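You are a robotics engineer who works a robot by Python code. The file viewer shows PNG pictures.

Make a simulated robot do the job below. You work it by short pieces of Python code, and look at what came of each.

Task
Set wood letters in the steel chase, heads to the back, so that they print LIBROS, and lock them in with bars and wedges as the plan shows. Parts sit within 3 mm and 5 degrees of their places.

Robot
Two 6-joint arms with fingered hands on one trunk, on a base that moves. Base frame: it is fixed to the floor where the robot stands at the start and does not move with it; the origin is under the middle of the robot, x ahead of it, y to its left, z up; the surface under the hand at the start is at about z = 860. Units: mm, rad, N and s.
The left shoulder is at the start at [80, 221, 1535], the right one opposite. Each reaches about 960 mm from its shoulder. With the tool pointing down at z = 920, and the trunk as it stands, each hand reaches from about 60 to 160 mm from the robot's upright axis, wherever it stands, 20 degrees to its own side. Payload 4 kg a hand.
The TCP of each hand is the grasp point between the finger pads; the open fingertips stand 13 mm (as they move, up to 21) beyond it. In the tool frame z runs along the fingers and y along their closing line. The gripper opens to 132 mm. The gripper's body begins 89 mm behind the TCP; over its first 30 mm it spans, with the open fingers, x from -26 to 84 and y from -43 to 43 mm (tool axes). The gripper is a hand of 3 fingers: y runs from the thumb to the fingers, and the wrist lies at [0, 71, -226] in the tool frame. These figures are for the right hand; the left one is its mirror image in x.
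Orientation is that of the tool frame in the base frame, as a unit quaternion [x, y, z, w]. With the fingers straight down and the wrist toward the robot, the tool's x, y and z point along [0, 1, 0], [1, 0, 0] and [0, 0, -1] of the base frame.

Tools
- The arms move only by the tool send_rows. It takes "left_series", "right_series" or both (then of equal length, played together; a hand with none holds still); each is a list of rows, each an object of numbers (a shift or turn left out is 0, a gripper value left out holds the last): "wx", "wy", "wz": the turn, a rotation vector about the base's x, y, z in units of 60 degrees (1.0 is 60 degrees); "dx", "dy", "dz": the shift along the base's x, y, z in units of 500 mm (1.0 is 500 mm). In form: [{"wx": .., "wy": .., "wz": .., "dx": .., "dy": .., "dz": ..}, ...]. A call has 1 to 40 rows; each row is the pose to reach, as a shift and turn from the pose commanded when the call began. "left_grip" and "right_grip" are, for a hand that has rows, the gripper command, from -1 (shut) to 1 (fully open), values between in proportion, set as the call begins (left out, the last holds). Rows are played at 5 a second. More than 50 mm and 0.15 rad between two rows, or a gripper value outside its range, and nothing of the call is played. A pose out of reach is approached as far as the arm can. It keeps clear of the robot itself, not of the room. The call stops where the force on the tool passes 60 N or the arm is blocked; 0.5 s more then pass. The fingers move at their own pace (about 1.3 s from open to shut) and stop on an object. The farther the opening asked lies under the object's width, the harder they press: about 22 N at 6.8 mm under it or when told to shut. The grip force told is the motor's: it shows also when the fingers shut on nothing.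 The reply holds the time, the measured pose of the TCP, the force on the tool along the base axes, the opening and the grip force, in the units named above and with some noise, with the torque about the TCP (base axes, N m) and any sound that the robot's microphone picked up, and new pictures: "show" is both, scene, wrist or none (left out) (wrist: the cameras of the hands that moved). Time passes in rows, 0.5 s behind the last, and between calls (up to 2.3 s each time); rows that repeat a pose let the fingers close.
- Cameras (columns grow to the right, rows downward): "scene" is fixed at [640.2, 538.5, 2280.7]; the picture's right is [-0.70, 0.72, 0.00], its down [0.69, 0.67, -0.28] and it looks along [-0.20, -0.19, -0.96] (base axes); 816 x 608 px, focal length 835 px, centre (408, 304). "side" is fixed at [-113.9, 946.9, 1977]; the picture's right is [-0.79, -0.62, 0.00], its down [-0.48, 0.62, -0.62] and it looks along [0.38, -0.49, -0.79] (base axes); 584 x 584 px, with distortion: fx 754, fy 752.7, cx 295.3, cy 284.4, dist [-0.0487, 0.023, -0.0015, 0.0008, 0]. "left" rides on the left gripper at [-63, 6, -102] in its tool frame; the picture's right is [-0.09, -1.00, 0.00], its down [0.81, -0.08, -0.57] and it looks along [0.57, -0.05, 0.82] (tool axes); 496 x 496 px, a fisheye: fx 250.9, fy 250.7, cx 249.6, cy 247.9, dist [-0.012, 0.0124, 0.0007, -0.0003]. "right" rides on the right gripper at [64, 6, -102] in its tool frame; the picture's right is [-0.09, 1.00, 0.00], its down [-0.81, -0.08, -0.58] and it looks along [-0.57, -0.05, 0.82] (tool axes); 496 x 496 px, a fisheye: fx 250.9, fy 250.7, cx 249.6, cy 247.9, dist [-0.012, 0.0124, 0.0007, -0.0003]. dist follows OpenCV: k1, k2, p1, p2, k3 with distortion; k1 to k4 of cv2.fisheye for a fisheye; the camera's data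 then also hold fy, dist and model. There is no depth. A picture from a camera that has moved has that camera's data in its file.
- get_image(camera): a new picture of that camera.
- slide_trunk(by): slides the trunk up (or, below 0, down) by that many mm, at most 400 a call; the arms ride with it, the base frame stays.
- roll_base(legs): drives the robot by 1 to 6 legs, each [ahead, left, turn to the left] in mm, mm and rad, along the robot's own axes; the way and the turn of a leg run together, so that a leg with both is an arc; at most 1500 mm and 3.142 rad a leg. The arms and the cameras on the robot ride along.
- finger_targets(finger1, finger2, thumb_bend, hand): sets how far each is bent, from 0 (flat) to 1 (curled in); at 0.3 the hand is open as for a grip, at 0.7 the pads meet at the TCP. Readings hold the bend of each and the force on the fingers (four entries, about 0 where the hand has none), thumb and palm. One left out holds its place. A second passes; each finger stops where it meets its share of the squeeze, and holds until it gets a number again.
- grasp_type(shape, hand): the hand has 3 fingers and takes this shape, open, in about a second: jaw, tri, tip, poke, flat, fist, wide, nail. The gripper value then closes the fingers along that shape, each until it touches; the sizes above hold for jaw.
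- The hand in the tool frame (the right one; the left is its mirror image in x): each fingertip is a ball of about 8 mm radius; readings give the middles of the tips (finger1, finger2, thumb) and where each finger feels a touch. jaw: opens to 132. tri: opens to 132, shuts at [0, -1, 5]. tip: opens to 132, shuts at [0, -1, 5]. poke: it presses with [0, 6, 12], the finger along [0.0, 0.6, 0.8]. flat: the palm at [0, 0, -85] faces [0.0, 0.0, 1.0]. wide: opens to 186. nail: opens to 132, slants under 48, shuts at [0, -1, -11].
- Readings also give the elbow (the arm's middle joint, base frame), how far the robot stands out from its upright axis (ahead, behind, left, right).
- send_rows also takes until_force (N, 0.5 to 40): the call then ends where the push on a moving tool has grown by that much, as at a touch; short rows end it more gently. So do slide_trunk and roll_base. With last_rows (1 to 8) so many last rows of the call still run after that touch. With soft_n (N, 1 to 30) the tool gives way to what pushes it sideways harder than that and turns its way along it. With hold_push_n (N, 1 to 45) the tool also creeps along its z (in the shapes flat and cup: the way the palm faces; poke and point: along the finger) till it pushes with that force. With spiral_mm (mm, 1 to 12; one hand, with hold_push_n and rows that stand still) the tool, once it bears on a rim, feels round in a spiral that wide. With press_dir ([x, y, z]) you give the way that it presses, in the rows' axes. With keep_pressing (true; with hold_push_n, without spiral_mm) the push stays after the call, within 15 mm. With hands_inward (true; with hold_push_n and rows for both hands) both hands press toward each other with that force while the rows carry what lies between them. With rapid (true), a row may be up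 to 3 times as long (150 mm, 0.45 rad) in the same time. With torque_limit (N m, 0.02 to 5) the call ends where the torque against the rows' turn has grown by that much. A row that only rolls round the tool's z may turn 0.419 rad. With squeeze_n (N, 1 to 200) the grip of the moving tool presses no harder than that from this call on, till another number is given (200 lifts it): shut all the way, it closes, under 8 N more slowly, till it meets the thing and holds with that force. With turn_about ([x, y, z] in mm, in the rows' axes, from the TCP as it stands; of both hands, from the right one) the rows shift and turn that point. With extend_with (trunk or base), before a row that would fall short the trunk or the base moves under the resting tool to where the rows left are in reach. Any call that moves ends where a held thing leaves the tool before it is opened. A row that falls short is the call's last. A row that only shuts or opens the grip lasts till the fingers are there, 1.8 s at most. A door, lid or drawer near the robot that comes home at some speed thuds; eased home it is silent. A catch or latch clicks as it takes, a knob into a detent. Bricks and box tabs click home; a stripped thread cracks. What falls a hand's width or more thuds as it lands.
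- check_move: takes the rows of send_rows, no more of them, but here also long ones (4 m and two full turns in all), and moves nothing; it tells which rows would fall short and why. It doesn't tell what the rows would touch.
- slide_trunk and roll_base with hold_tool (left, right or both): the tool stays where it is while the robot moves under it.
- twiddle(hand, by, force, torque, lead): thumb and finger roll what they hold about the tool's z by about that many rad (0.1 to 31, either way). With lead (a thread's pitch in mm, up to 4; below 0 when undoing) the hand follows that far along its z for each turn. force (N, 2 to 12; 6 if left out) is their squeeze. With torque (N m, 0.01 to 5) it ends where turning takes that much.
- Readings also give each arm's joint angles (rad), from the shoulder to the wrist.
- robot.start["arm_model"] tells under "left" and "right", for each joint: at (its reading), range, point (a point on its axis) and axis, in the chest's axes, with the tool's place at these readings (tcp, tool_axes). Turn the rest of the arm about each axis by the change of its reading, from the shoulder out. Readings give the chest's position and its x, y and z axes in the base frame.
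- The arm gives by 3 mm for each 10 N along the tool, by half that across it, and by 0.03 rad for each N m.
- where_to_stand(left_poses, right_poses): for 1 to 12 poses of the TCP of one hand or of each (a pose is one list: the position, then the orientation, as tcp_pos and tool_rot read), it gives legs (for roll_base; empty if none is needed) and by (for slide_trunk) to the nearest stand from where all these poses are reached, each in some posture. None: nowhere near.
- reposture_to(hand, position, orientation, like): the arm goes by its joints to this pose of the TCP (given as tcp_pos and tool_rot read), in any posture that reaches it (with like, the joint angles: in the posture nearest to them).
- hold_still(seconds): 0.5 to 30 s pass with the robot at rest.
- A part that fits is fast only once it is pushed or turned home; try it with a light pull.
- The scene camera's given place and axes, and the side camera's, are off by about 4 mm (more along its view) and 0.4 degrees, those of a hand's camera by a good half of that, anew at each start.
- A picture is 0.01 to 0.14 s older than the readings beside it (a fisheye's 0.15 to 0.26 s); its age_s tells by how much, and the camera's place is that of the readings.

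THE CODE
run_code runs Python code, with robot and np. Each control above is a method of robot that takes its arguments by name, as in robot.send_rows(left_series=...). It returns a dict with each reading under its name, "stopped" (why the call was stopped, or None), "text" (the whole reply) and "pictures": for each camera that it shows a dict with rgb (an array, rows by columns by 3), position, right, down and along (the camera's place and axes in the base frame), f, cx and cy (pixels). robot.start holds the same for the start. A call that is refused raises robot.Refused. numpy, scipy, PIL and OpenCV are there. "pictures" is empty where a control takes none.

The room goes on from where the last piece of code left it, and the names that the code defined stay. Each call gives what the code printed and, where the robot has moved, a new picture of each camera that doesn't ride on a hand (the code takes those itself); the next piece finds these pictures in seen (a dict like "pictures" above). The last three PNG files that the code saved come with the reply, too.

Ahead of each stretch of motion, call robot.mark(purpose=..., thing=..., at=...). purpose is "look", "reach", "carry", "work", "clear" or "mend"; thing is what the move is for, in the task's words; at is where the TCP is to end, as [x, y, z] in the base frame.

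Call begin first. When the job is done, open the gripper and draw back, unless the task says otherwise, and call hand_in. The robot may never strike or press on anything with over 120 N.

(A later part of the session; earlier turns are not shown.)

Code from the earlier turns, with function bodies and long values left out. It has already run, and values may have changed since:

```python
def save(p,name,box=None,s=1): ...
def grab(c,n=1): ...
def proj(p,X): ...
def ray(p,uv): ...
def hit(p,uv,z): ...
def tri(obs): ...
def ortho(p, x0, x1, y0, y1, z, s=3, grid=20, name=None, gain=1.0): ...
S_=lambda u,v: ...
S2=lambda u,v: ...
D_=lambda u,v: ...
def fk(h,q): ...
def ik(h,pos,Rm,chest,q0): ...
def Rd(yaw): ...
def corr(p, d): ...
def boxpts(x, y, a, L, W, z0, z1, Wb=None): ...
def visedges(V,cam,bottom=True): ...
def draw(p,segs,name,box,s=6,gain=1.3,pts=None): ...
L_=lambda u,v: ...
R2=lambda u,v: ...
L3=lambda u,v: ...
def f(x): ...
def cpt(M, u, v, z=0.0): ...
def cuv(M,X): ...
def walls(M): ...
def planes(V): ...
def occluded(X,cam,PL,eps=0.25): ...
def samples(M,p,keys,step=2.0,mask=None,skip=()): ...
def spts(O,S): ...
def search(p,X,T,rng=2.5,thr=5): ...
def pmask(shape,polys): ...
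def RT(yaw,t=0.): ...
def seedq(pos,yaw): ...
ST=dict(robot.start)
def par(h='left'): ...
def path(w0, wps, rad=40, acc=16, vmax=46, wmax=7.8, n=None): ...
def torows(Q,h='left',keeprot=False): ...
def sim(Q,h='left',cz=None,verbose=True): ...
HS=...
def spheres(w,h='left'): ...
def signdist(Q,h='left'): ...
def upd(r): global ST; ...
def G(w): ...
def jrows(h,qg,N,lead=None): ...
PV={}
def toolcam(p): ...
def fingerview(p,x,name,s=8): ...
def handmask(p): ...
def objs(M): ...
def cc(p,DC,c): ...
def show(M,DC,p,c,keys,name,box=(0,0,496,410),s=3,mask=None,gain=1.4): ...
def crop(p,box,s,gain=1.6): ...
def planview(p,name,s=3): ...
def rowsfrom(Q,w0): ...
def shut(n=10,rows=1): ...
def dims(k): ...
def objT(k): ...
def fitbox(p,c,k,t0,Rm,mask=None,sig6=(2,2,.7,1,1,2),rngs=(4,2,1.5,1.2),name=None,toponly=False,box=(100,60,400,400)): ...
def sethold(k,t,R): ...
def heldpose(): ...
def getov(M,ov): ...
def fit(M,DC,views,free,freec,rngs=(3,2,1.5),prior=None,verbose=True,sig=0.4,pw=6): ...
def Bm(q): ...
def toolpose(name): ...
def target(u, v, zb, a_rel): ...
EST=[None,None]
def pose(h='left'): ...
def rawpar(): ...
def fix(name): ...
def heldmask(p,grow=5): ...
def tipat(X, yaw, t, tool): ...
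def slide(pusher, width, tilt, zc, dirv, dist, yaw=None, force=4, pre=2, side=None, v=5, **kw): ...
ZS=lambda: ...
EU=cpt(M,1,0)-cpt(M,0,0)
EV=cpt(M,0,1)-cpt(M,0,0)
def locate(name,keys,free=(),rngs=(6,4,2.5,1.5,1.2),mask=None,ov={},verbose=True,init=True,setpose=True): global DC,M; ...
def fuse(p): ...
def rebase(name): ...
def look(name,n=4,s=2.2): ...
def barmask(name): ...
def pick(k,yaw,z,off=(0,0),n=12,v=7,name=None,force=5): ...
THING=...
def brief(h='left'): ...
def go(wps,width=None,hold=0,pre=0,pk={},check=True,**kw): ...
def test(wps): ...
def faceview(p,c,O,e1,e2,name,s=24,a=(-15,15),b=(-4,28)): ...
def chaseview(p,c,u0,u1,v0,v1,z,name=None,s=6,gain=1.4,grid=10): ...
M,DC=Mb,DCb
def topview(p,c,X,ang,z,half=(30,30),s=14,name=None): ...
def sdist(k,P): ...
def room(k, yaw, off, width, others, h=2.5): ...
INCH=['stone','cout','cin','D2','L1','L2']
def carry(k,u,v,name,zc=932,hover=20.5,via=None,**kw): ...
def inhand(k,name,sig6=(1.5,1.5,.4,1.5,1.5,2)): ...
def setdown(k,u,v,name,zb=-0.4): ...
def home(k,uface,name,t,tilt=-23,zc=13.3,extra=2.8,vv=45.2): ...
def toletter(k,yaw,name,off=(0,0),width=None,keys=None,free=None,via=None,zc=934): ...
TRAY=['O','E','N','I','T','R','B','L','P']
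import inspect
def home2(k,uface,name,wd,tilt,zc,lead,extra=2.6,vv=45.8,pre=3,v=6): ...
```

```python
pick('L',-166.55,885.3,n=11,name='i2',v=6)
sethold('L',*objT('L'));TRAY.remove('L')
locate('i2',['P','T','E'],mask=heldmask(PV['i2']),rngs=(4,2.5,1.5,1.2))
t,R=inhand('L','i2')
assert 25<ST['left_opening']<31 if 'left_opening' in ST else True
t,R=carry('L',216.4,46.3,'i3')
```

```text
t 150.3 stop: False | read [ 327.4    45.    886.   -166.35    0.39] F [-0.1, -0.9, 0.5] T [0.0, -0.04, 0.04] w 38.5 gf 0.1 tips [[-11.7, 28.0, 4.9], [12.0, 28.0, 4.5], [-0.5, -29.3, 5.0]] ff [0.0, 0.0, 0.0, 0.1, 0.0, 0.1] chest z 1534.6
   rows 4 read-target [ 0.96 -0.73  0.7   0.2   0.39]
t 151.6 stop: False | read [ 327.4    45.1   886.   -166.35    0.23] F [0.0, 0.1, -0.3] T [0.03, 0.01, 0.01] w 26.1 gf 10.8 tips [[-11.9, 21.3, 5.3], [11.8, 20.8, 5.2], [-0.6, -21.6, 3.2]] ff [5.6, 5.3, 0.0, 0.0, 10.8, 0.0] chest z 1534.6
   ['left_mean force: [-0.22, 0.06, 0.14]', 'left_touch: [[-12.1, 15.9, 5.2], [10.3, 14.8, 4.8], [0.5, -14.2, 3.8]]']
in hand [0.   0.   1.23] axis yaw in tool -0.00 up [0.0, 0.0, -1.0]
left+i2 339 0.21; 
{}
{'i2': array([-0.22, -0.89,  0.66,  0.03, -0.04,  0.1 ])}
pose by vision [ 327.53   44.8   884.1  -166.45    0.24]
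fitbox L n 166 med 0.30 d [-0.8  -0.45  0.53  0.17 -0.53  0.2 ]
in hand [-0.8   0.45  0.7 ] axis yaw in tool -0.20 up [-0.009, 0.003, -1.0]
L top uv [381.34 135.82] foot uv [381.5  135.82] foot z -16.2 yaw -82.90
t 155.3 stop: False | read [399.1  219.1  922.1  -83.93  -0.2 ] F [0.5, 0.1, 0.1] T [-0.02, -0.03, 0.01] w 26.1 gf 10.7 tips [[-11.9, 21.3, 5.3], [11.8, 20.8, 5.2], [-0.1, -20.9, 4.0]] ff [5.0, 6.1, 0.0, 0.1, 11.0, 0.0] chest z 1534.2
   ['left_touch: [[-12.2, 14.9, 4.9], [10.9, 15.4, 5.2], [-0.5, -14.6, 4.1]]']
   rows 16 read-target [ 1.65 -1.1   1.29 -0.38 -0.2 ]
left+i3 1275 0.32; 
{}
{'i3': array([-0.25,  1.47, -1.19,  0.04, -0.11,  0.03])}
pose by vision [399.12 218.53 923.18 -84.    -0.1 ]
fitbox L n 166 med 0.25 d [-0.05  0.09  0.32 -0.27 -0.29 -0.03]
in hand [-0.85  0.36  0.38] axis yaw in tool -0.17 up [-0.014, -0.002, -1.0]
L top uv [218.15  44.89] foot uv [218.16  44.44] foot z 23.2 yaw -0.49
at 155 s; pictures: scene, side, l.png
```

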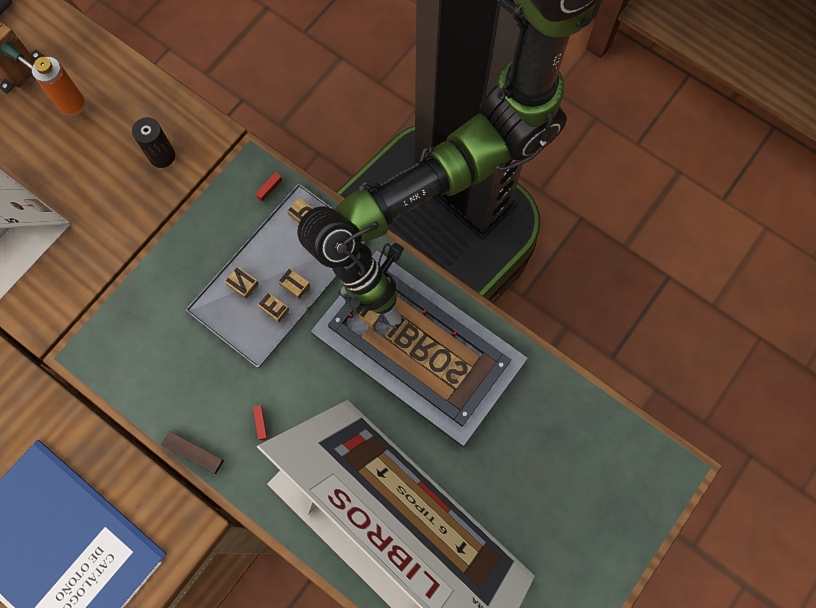

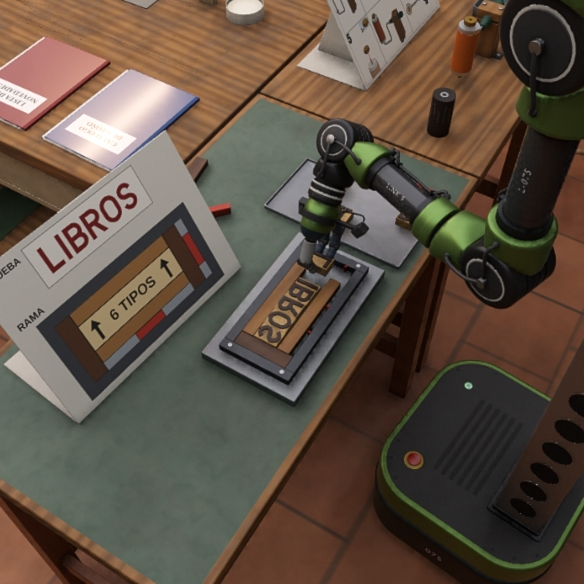

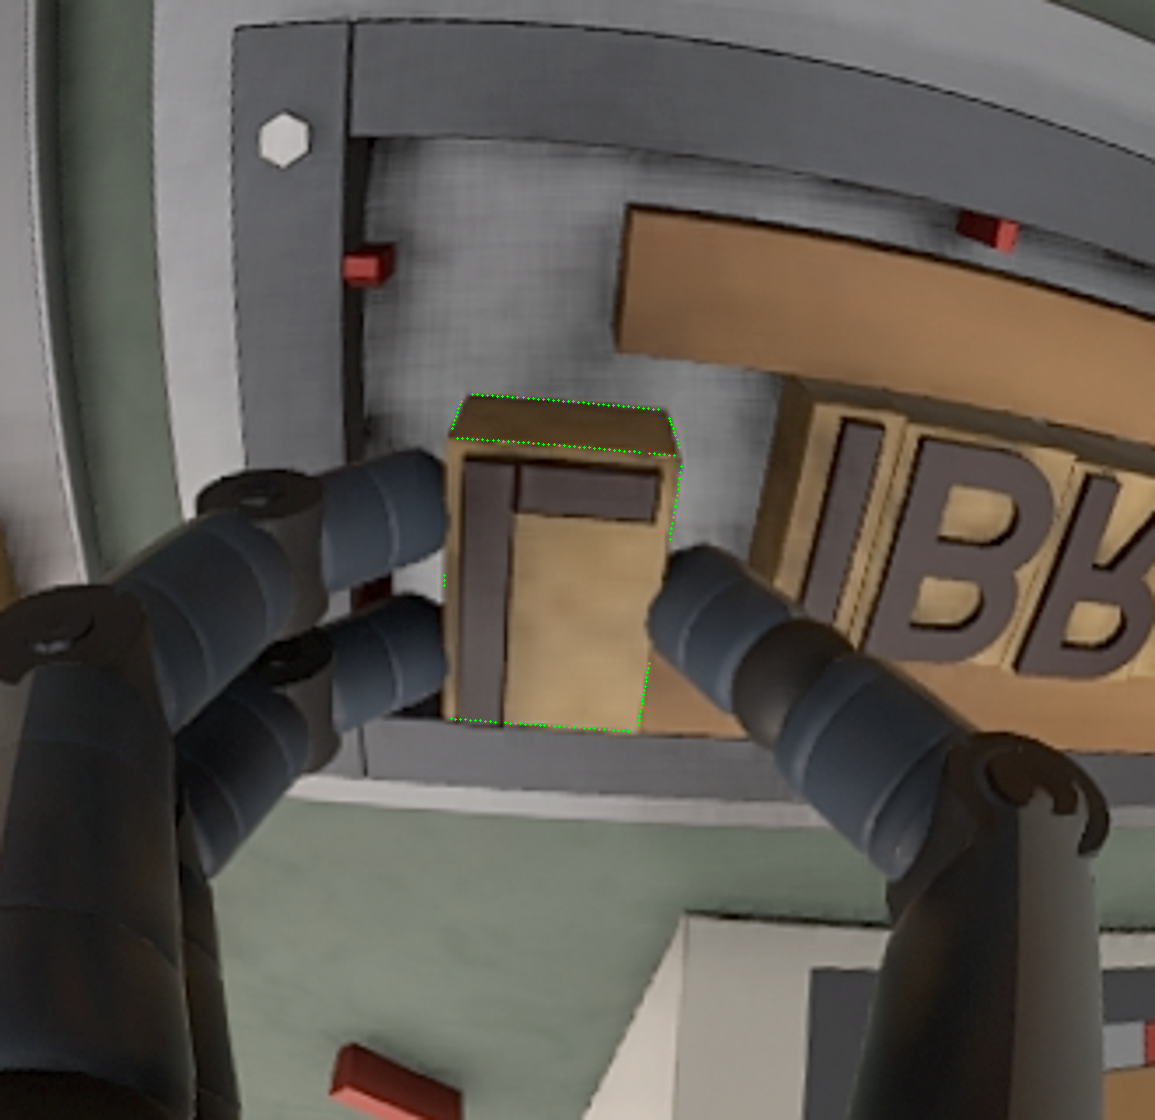

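```python
t,R=setdown('L',216.8,46.9,'i4',zb=1.6)
```

```text
t 156.6 stop: False | read [396.   219.5  900.6  -83.23  -0.01] F [0.1, 0.1, 2.0] T [0.01, 0.03, 0.03] w 26.6 gf 10.6 tips [[-11.9, 21.3, 5.3], [12.1, 20.0, 5.4], [-0.1, -20.9, 4.0]] ff [5.1, 6.1, 0.0, 0.0, 11.5, 0.1] chest z 1534.3
   ['left_touch: [[-12.5, 16.0, 4.6], [11.0, 14.6, 5.3], [0.1, -15.8, 4.3]]']
   rows 5 read-target [-0.97 -0.15 -0.99  0.28 -0.01]
left+i4 1183 0.36; 
{}
{'i4': array([ 0.73,  2.05, -1.42,  0.07, -0.17,  0.08])}
pose by vision [396.31 220.05 902.84 -83.4    0.13]
fitbox L n 160 med 0.29 d [ 0.02  0.11  0.25 -0.28  0.12 -0.01]
in hand [-0.84  0.25  0.13] axis yaw in tool -0.16 up [-0.012, -0.007, -1.0]
L top uv [216.22  47.49] foot uv [216.39  47.3 ] foot z 3.1 yaw 0.11
at 157 s; pictures: scene, side, l.png
```

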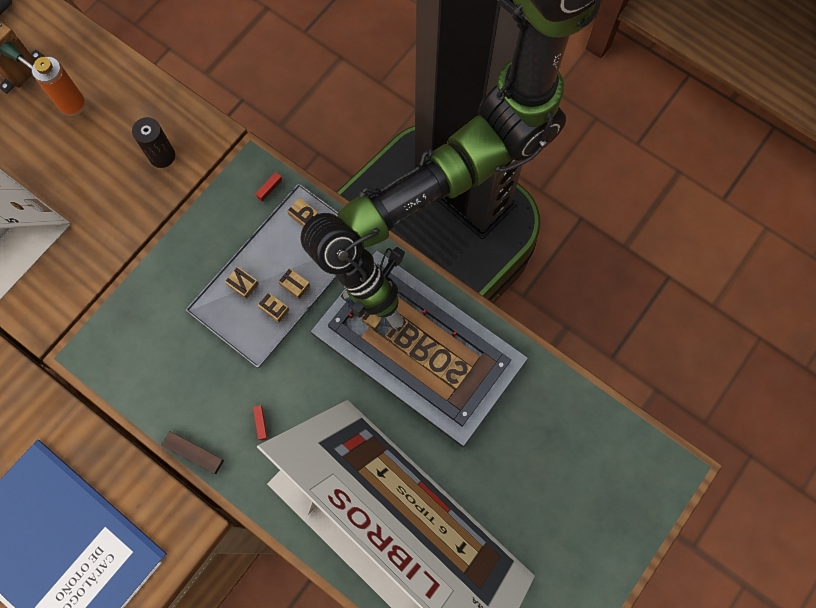

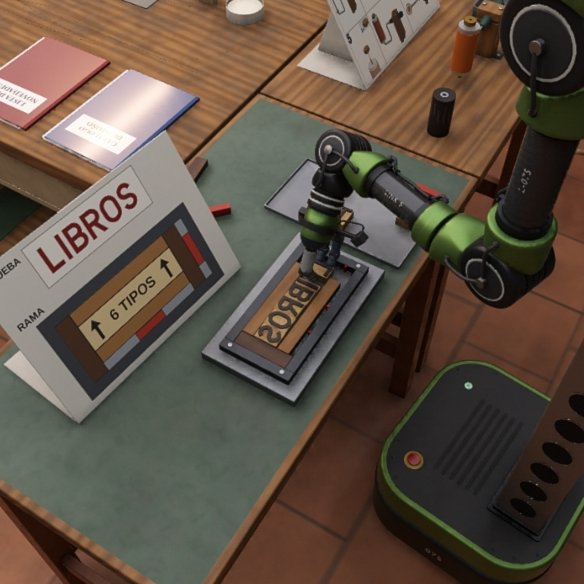

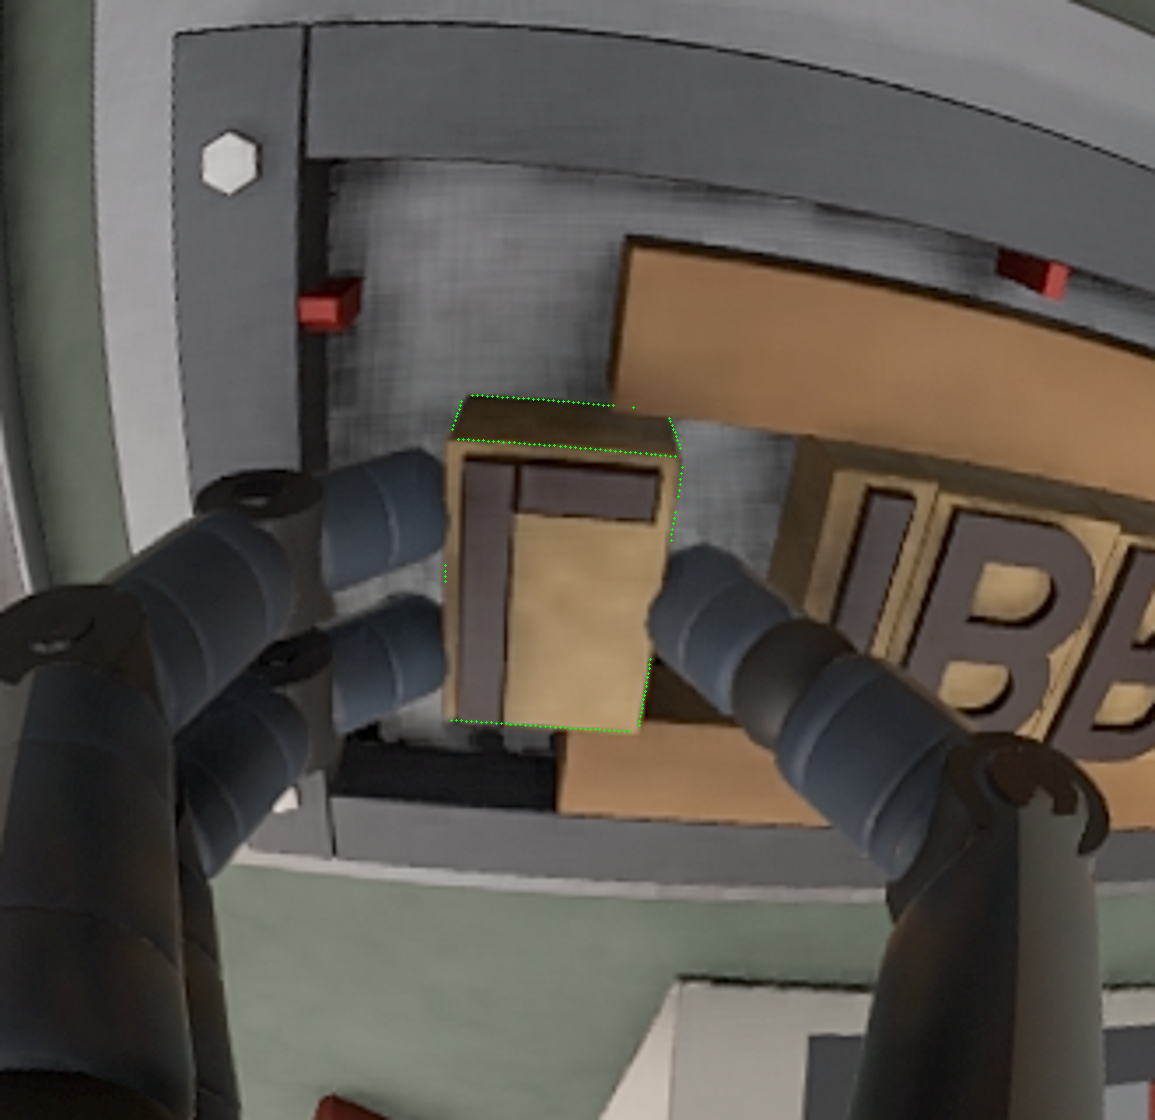

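```python
EST[0][2]=900.9
wd=34.5;w=par();yaw=M['ca']-90;tool=np.array([0,wd/2+8.0,5.2]);p0,Rc=pose();X0=p0+Rc@tool;uv=cuv(M,X0);print(uv,X0[2]-ZS())
uf=179.7+30+8-2.6
wps=[(*tipat(cpt(M,u,v,ZS()+z),yaw,tl,tool),sp,rr) for u,v,z,tl,sp,rr in [(uv[0]-0.4,uv[1],17.8,-5,30,3),(uv[0]-1.0,uv[1],18.4,-11,30,3),(uv[0]-2.2,47.2,18.2,-17,30,3),(uv[0]-11,47.0,15.6,-22.5,30,3),(uf,46.8,15.0,-22.5,5,3)]]
robot.mark(purpose='work',thing=THING['L'],at=np.round(wps[-1][:3]).tolist())
r=go(wps,width=wd,pre=2,until_force=4)
k='L';name='i5';p=look(name);c=cpt(M,194.7,47);M.update({k+'x':c[0],k+'y':c[1],k+'a':M['ca'],k+'z':1.})
locate(name,INCH,rngs=(4,2.5,1.5,1.2));INCH.append(k)
locate(name,INCH,[k+'x',k+'y',k+'a'],rngs=(3,2,1.2),init=False);print(k,'at',cuv(M,[M[k+'x'],M[k+'y']]),'yaw',M[k+'a']-M['ca'])
show(M,DC,p,'left+'+name,INCH,'l.png',s=2.6,mask=handmask(p))
```

```text
[241.23  46.69] 15.571081620139012
t 160.0 stop: False | read [393.6  241.5  909.3  -83.48 -22.63] F [0.5, -2.3, 0.1] T [-0.04, 0.03, 0.02] w 34.9 gf 0.0 tips [[-12.8, 25.5, 5.5], [10.9, 26.1, 4.6], [0.2, -25.0, 4.1]] ff [1.1, 1.2, 0.0, 0.1, 0.1, 0.0] chest z 1534.6
   ['left_touch: [[-12.4, 20.6, 8.1], [12.2, 20.9, 7.7], -]']
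   rows 11 read-target [ 0.01 -0.59 -0.35 -0.13 -0.13]
left+i5 1376 0.35; 
{}
{'i5': array([-0.11,  0.43,  0.65,  0.05, -0.02, -0.  ])}
pose by vision [393.47 241.9  908.85 -83.4  -22.54]
left+i5 1508 0.35; 
{'Lx': 393.11, 'Ly': 241.14, 'La': 6.45}
{'i5': array([-0.13,  0.43,  0.69,  0.06, -0.02,  0.01])}
pose by vision [393.46 241.9  908.79 -83.4  -22.54]
L at [194.65  47.39] yaw -0.20339452626190546
at 160 s; pictures: scene, side, l.png
```

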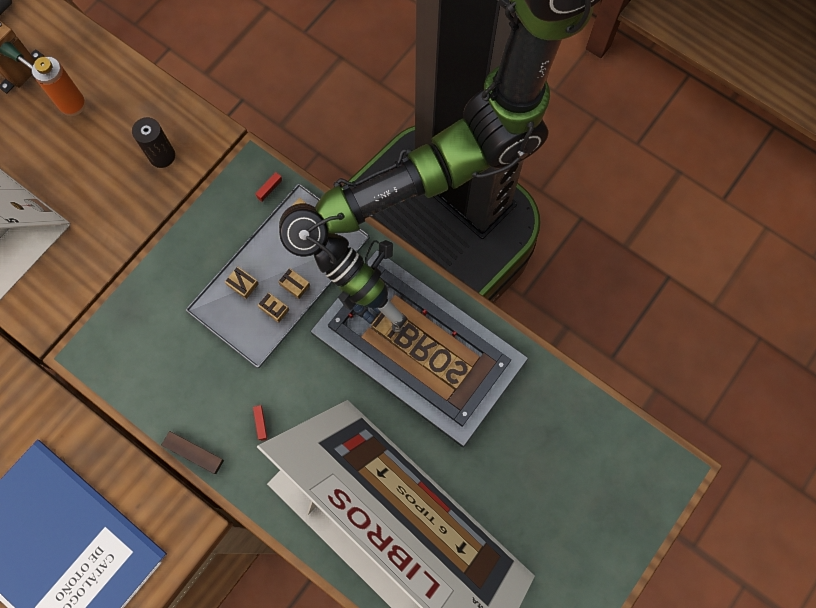

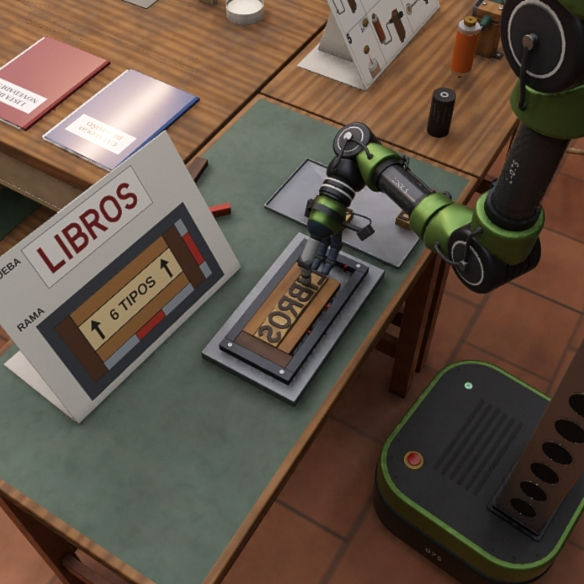

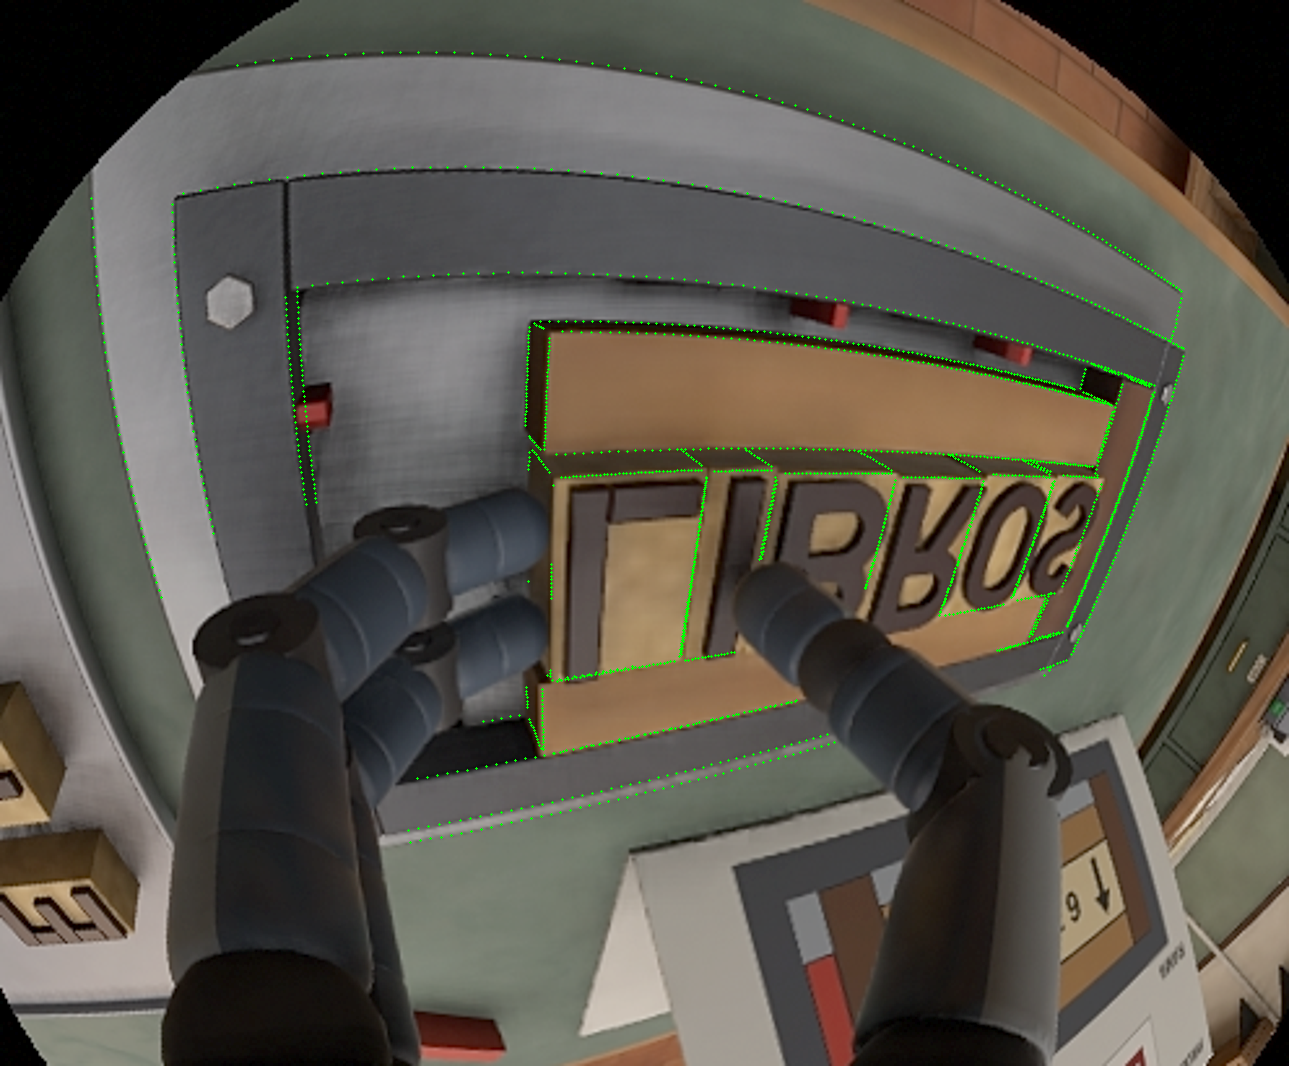

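```python
c=cpt(M,119.8,98,908);print(c)
w=par()
for tl in (0,4,6,8,10,14):
    print(tl);test([(w[0],w[1],940,-83,0),(420,260,935,-173.35,tl+5),(c[0],c[1],925,-173.35,tl+5),(c[0],c[1],c[2],-173.35,tl)])
```

```text
[334.17 309.62 908.  ]
0
4
6
8
10
14
at 160 s; pictures: scene, side
```

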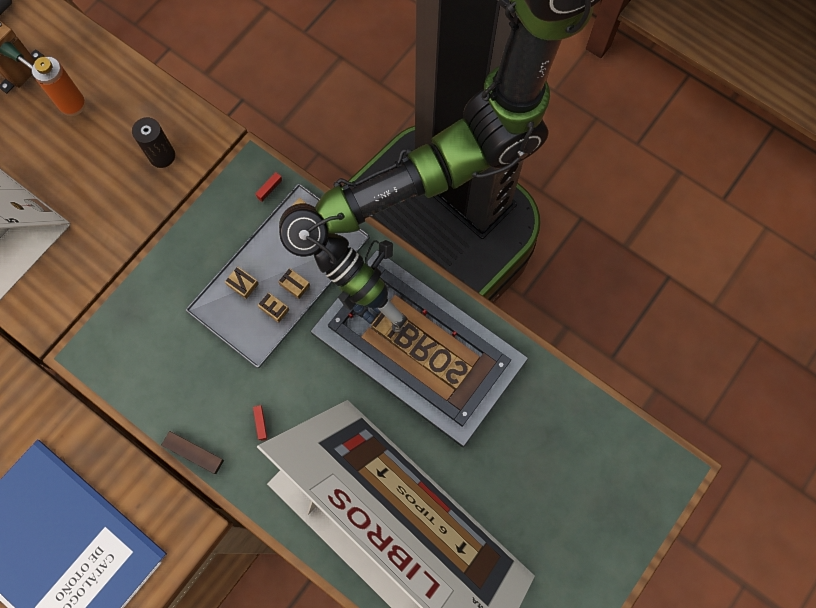

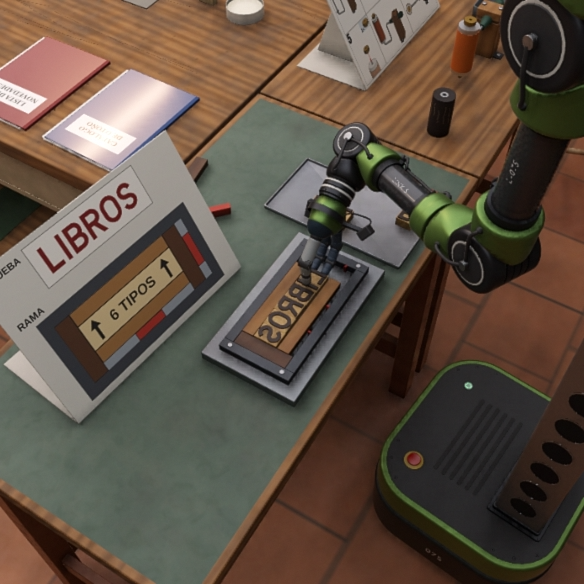

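```python
for tl in (0,3,5,7,10,14):
    print(tl,test([(w[0],w[1],940,-83,0),(420,260,935,-173.35,tl+10),(c[0],c[1],925,-173.35,tl+10),(c[0],c[1],c[2],-173.35,tl)]))
print([round(M[k],2) for k in ('DL','DW','hb','WL','WT','WB','hw','hl','zt','hs')])
print([round(M['D1'+k],2) for k in 'xya'])
d=np.array([M['D1x'],M['D1y']]);a=np.radians(M['D1a']);g=d+27*np.array([np.cos(a),np.sin(a)]);print(g)
for z in (960,980,1000,1020):
    print(z,test([(w[0],w[1],940,-83,-10),(g[0],g[1],z,-163.3,0)]))
Q=path(par(),[(w[0],w[1],940,-83,-10),(g[0],g[1],1020,-163.3,0)]);print(signdist(Q),len(Q))
```

```text
0 (7, 'left hand would fall short: row 5, 6, 7 (row 5: joint 6 at its end (1 is at the shoulder); short by 3.0 mm and 0.087 rad; the last pose is in reach with the trunk moved by -200.0 mm; with extend_with the robot looks for a place from which the rows are in reach)')
3 (7, 'left hand would fall short: row 5, 6, 7 (row 5: joint 6 at its end (1 is at the shoulder); short by 3.0 mm and 0.105 rad; the last pose is in reach with the trunk moved by 50.0 mm; with extend_with the robot looks for a place from which the rows are in reach)')
5 (7, 'left hand would fall short: row 5, 6, 7 (row 5: joint 6 at its end (1 is at the shoulder); short by 3.0 mm and 0.105 rad; the last pose is in reach with the trunk moved by 50.0 mm; with extend_with the robot looks for a place from which the rows are in reach)')
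7 (7, 'left hand would fall short: row 5, 6, 7 (row 5: joint 6 at its end (1 is at the shoulder); short by 3.0 mm and 0.105 rad; the last pose is in reach with the trunk moved by 50.0 mm; with extend_with the robot looks for a place from which the rows are in reach)')
10 (7, 'left hand would fall short: row 5, 6, 7 (row 5: joint 6 at its end (1 is at the shoulder); short by 3.0 mm and 0.122 rad; another posture of the arm reaches the last pose; with extend_with the robot looks for a place from which the rows are in reach)')
14 (7, 'left hand would fall short: row 5, 6, 7 (row 5: joint 6 at its end (1 is at the shoulder); short by 3.0 mm and 0.122 rad; another posture of the arm reaches the last pose; with extend_with the robot looks for a place from which the rows are in reach)')
[np.float64(103.44), np.float64(26.49), np.float64(15.63), np.float64(55.71), np.float64(13.63), 9.0, np.float64(21.09), np.float64(19.43), np.float64(859.93), np.float64(20.26)]
[np.float64(776.28), np.float64(160.85), np.float64(106.66)]
[768.55 186.71]
960 (5, 'every row is in reach')
980 (5, 'every row is in reach')
1000 (5, 'every row is in reach')
1020 (5, 'every row is in reach')
-4.683456712180674 15
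at 160 s; pictures: scene, side
```

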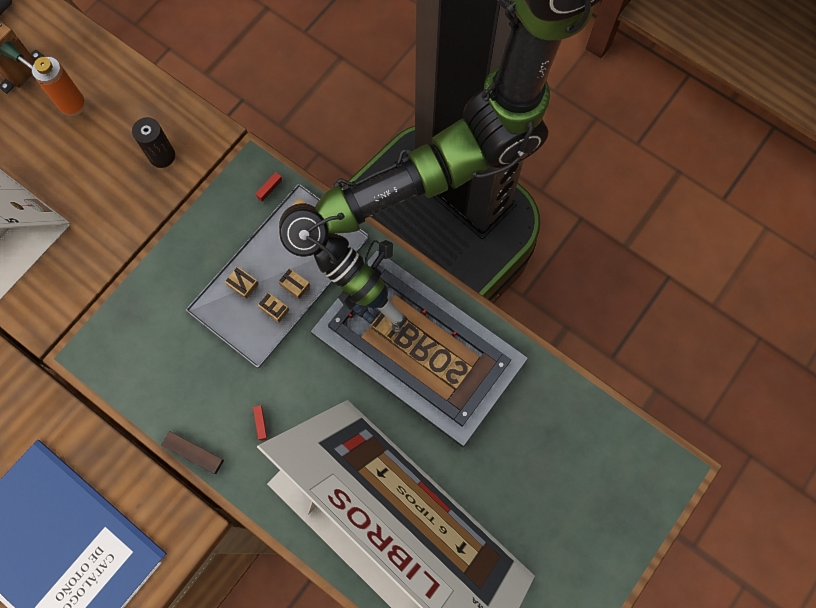

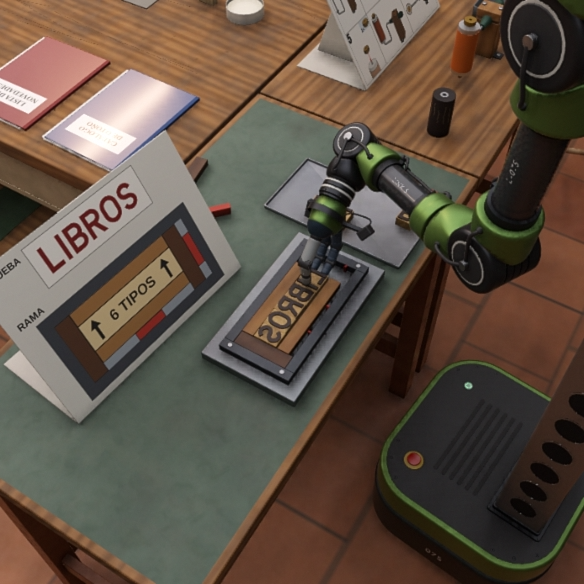

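```python
w=par();a0=w[:3]+EU*5
wpD=[(a0[0],a0[1],a0[2]+0.3,w[3],w[4],7,1.5),(a0[0],a0[1]-3,938,w[3],w[4]*0.6,22,12),(660,150,985,-140,0,46,90),(g[0],g[1],1006,-163.3,0,46)]
Q=path(w,wpD);print(len(Q),signdist(Q),signdist([(g[0],g[1],z,-163.3,0) for z in np.arange(876,1007,10.)] if False else np.array([(g[0],g[1],z,-163.3,0) for z in np.arange(876,1007,10.)])))
print(robot.check_move(left_series=torows(Q))['text'].split('\n')[0])
print(test([(w[0],w[1],940,-83,-10),(g[0],g[1],1000,-163.3,0),(g[0],g[1],940,-163.3,0)]))
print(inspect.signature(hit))
sc=cc(seen['scene'],DC,'scene')
for px in [(268,485),(258,447),(310,515)]: print(px,hit(sc,px,860) )
ortho(sc,600,900,80,420,862,s=3,name='a.png',gain=1.2)
print(HS)
```

```text
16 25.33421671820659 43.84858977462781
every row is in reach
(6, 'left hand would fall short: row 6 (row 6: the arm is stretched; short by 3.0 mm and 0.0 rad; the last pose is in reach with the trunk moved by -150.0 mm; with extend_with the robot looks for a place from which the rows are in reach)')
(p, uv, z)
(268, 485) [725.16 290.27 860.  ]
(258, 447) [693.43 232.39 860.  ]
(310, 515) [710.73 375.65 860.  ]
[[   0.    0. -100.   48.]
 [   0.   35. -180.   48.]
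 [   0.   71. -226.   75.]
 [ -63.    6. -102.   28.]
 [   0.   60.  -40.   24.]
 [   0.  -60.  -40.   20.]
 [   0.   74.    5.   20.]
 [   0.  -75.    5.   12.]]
at 160 s; pictures: scene, side, a.png
```

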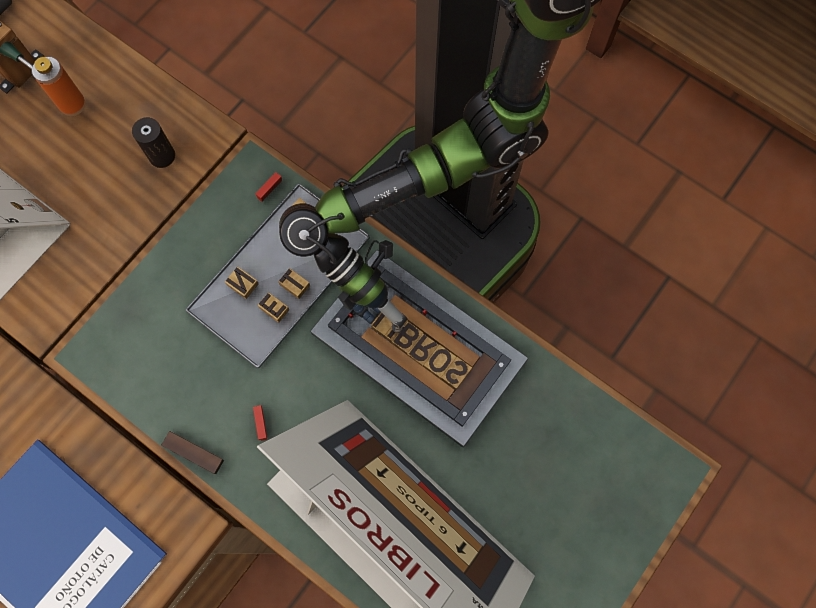

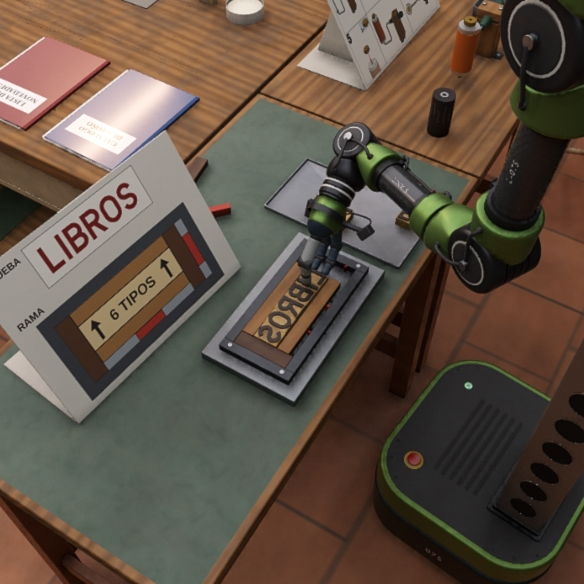

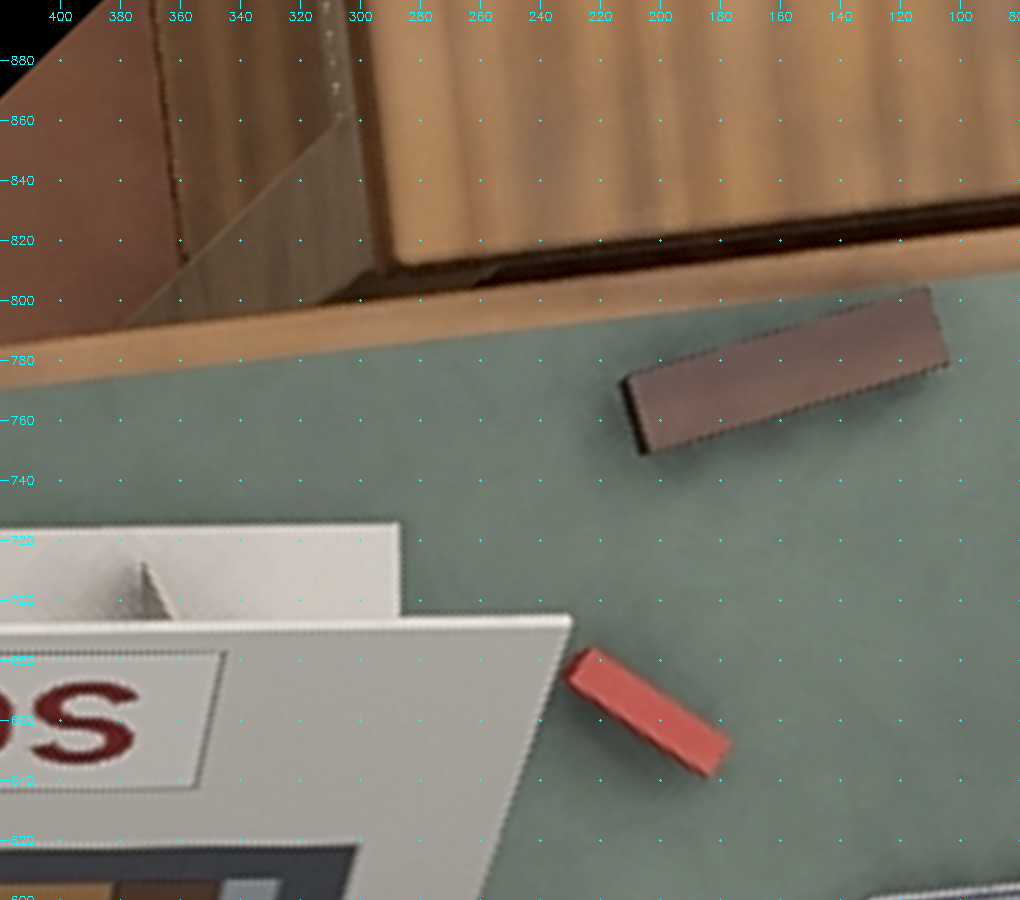

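```python
robot.mark(purpose='reach',thing=THING['D1'],at=[round(g[0]),round(g[1]),878])
go(wpD,width=40)
r=upd(robot.slide_trunk(by=-100));EST[0][2]-=100;brief();print(r['stopped'],rawpar(),par())
p=look('j1')
locate('j1',['D1','W1'],['D1x','D1y','D1a'],rngs=(9,6,4,2.5,1.5,1.2))
show(M,DC,p,'left+j1',['D1','W1'],'l.png',s=2.6,mask=handmask(p))
```

```text
t 163.8 stop: False | read [ 769.7   187.2  1005.2  -163.17   -0.02] F [-0.2, 0.1, -0.3] T [0.03, 0.01, -0.04] w 39.6 gf 0.1 tips [[-11.9, 27.7, 5.3], [11.7, 28.0, 6.6], [0.5, -29.0, 4.2]] ff [0.0, 0.0, 0.1, 0.0, 0.0, 0.0] chest z 1534.7
   rows 16 read-target [ 1.15  0.49 -0.8   0.13 -0.02]
t 165.7 stop: False | read [ 769.5   187.    905.9  -163.01   -0.02] F [0.3, 0.3, -0.1] T [0.03, 0.02, 0.01] w 39.6 gf 0.1 tips [[-11.9, 27.7, 5.3], [11.7, 28.0, 6.6], [0.5, -29.0, 4.2]] ff [0.1, 0.0, 0.0, 0.0, 0.2, 0.1] chest z 1435.6
None [ 769.5   187.    905.9  -163.01   -0.02] [ 768.55  186.71  906.   -163.3     0.  ]
left+j1 370 0.24; 
{'D1x': 776.24, 'D1y': 160.91, 'D1a': 106.65}
{'j1': array([ 0.32, -0.06,  0.64, -0.01,  0.01,  0.01])}
pose by vision [ 769.89  187.49  904.83 -163.04   -0.09]
at 166 s; pictures: scene, side, l.png
```

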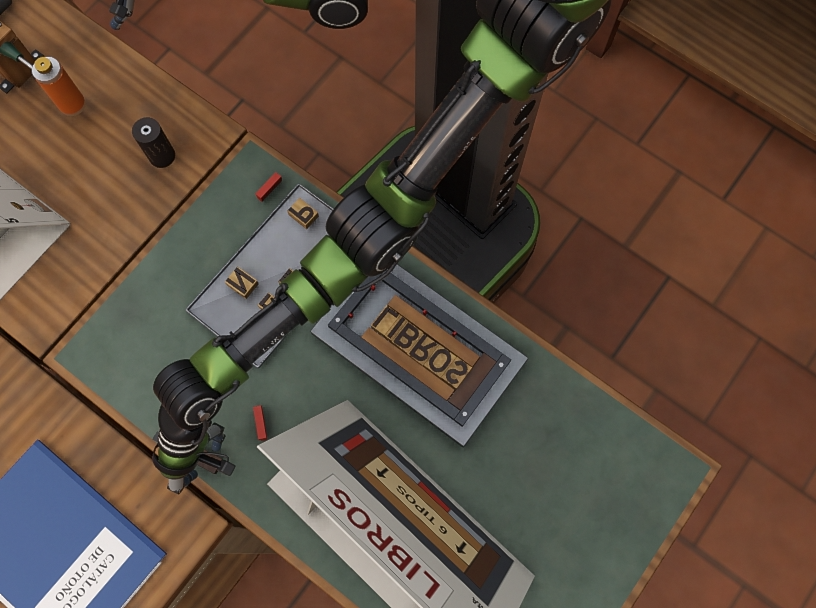

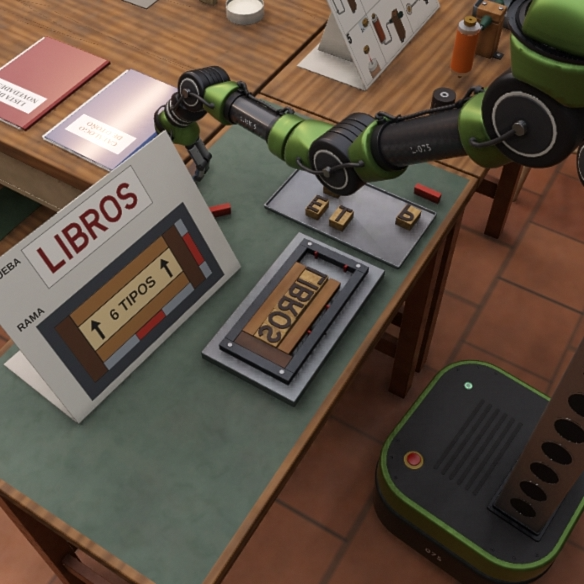

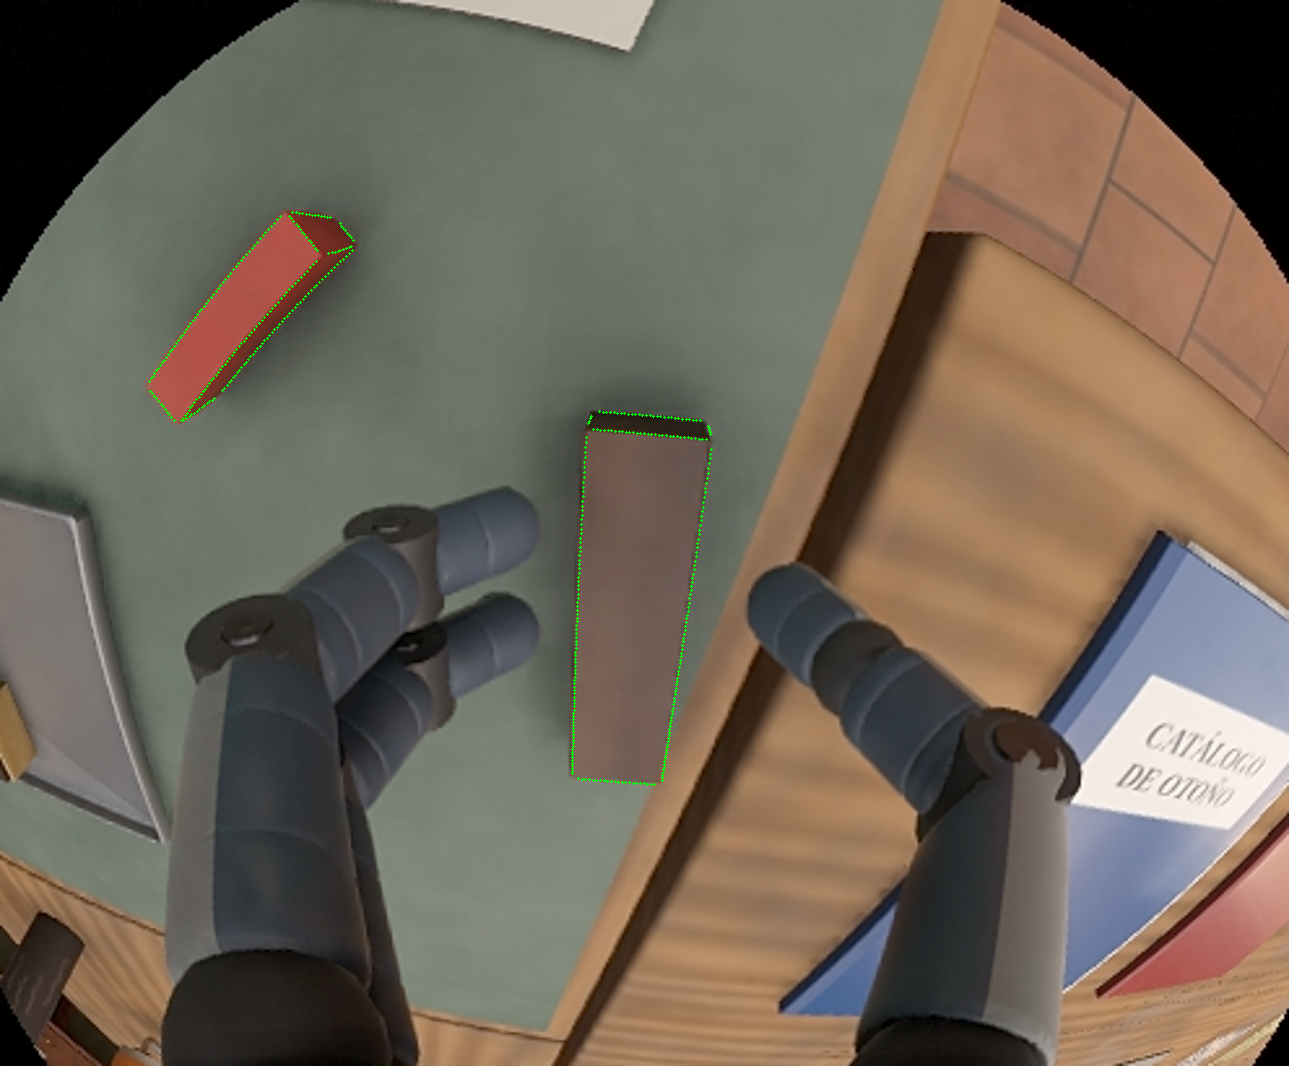

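```python
pick('D1',-163.35,877.9,off=(-27.5,0),n=13,name='j2',v=7)
sethold('D1',*objT('D1'))
locate('j2',['D1','W1'],rngs=(4,2.5,1.5,1.2))
sethold('D1',*objT('D1'))
t,R=inhand('D1','j2')
```

```text
t 167.4 stop: False | read [ 766.8   185.8   879.6  -163.01   -0.18] F [-0.4, 0.0, 0.2] T [0.03, -0.02, 0.0] w 39.6 gf 0.0 tips [[-11.9, 27.7, 5.3], [11.7, 28.0, 6.6], [0.5, -29.0, 4.2]] ff [0.0, 0.1, 0.1, 0.0, 0.1, 0.0] chest z 1435.5
   rows 5 read-target [-1.56 -1.46  1.7   0.34 -0.18]
t 168.9 stop: False | read [ 766.6   185.7   879.4  -163.01   -0.02] F [1.6, 0.0, 0.3] T [0.02, 0.01, 0.01] w 23.3 gf 12.9 tips [[-11.4, 19.0, 4.8], [11.7, 18.7, 5.2], [-0.2, -20.6, 2.9]] ff [5.7, 6.8, 0.0, 0.0, 12.6, 0.0] chest z 1435.5
   ['left_mean force: [-0.19, 0.11, 0.26]', 'left_touch: [[-11.8, 12.9, 4.7], [10.9, 13.0, 5.3], [0.4, -14.1, 4.2]]']
in hand [27.5   0.    2.34] axis yaw in tool 180.00 up [0.0, 0.0, -1.0]
left+j2 372 0.26; 
{}
{'j2': array([ 0.45, -1.03,  1.02,  0.01,  0.01,  0.02])}
pose by vision [ 767.52  186.88  877.75 -163.04   -0.09]
in hand [27.39 -0.76  2.16] axis yaw in tool -179.69 up [-0.001, -0.002, -1.0]
fitbox D1 n 251 med 0.18 d [ 0.05  0.18  0.19 -0.1  -0.61  0.72]
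in hand [27.33 -0.59  1.97] axis yaw in tool 179.59 up [0.009, 0.0, -1.0]
D1 top uv [ 318.69 -323.69] foot uv [ 318.52 -323.69] foot z -20.1 yaw 100.72
at 169 s; pictures: scene, side, l.png
```

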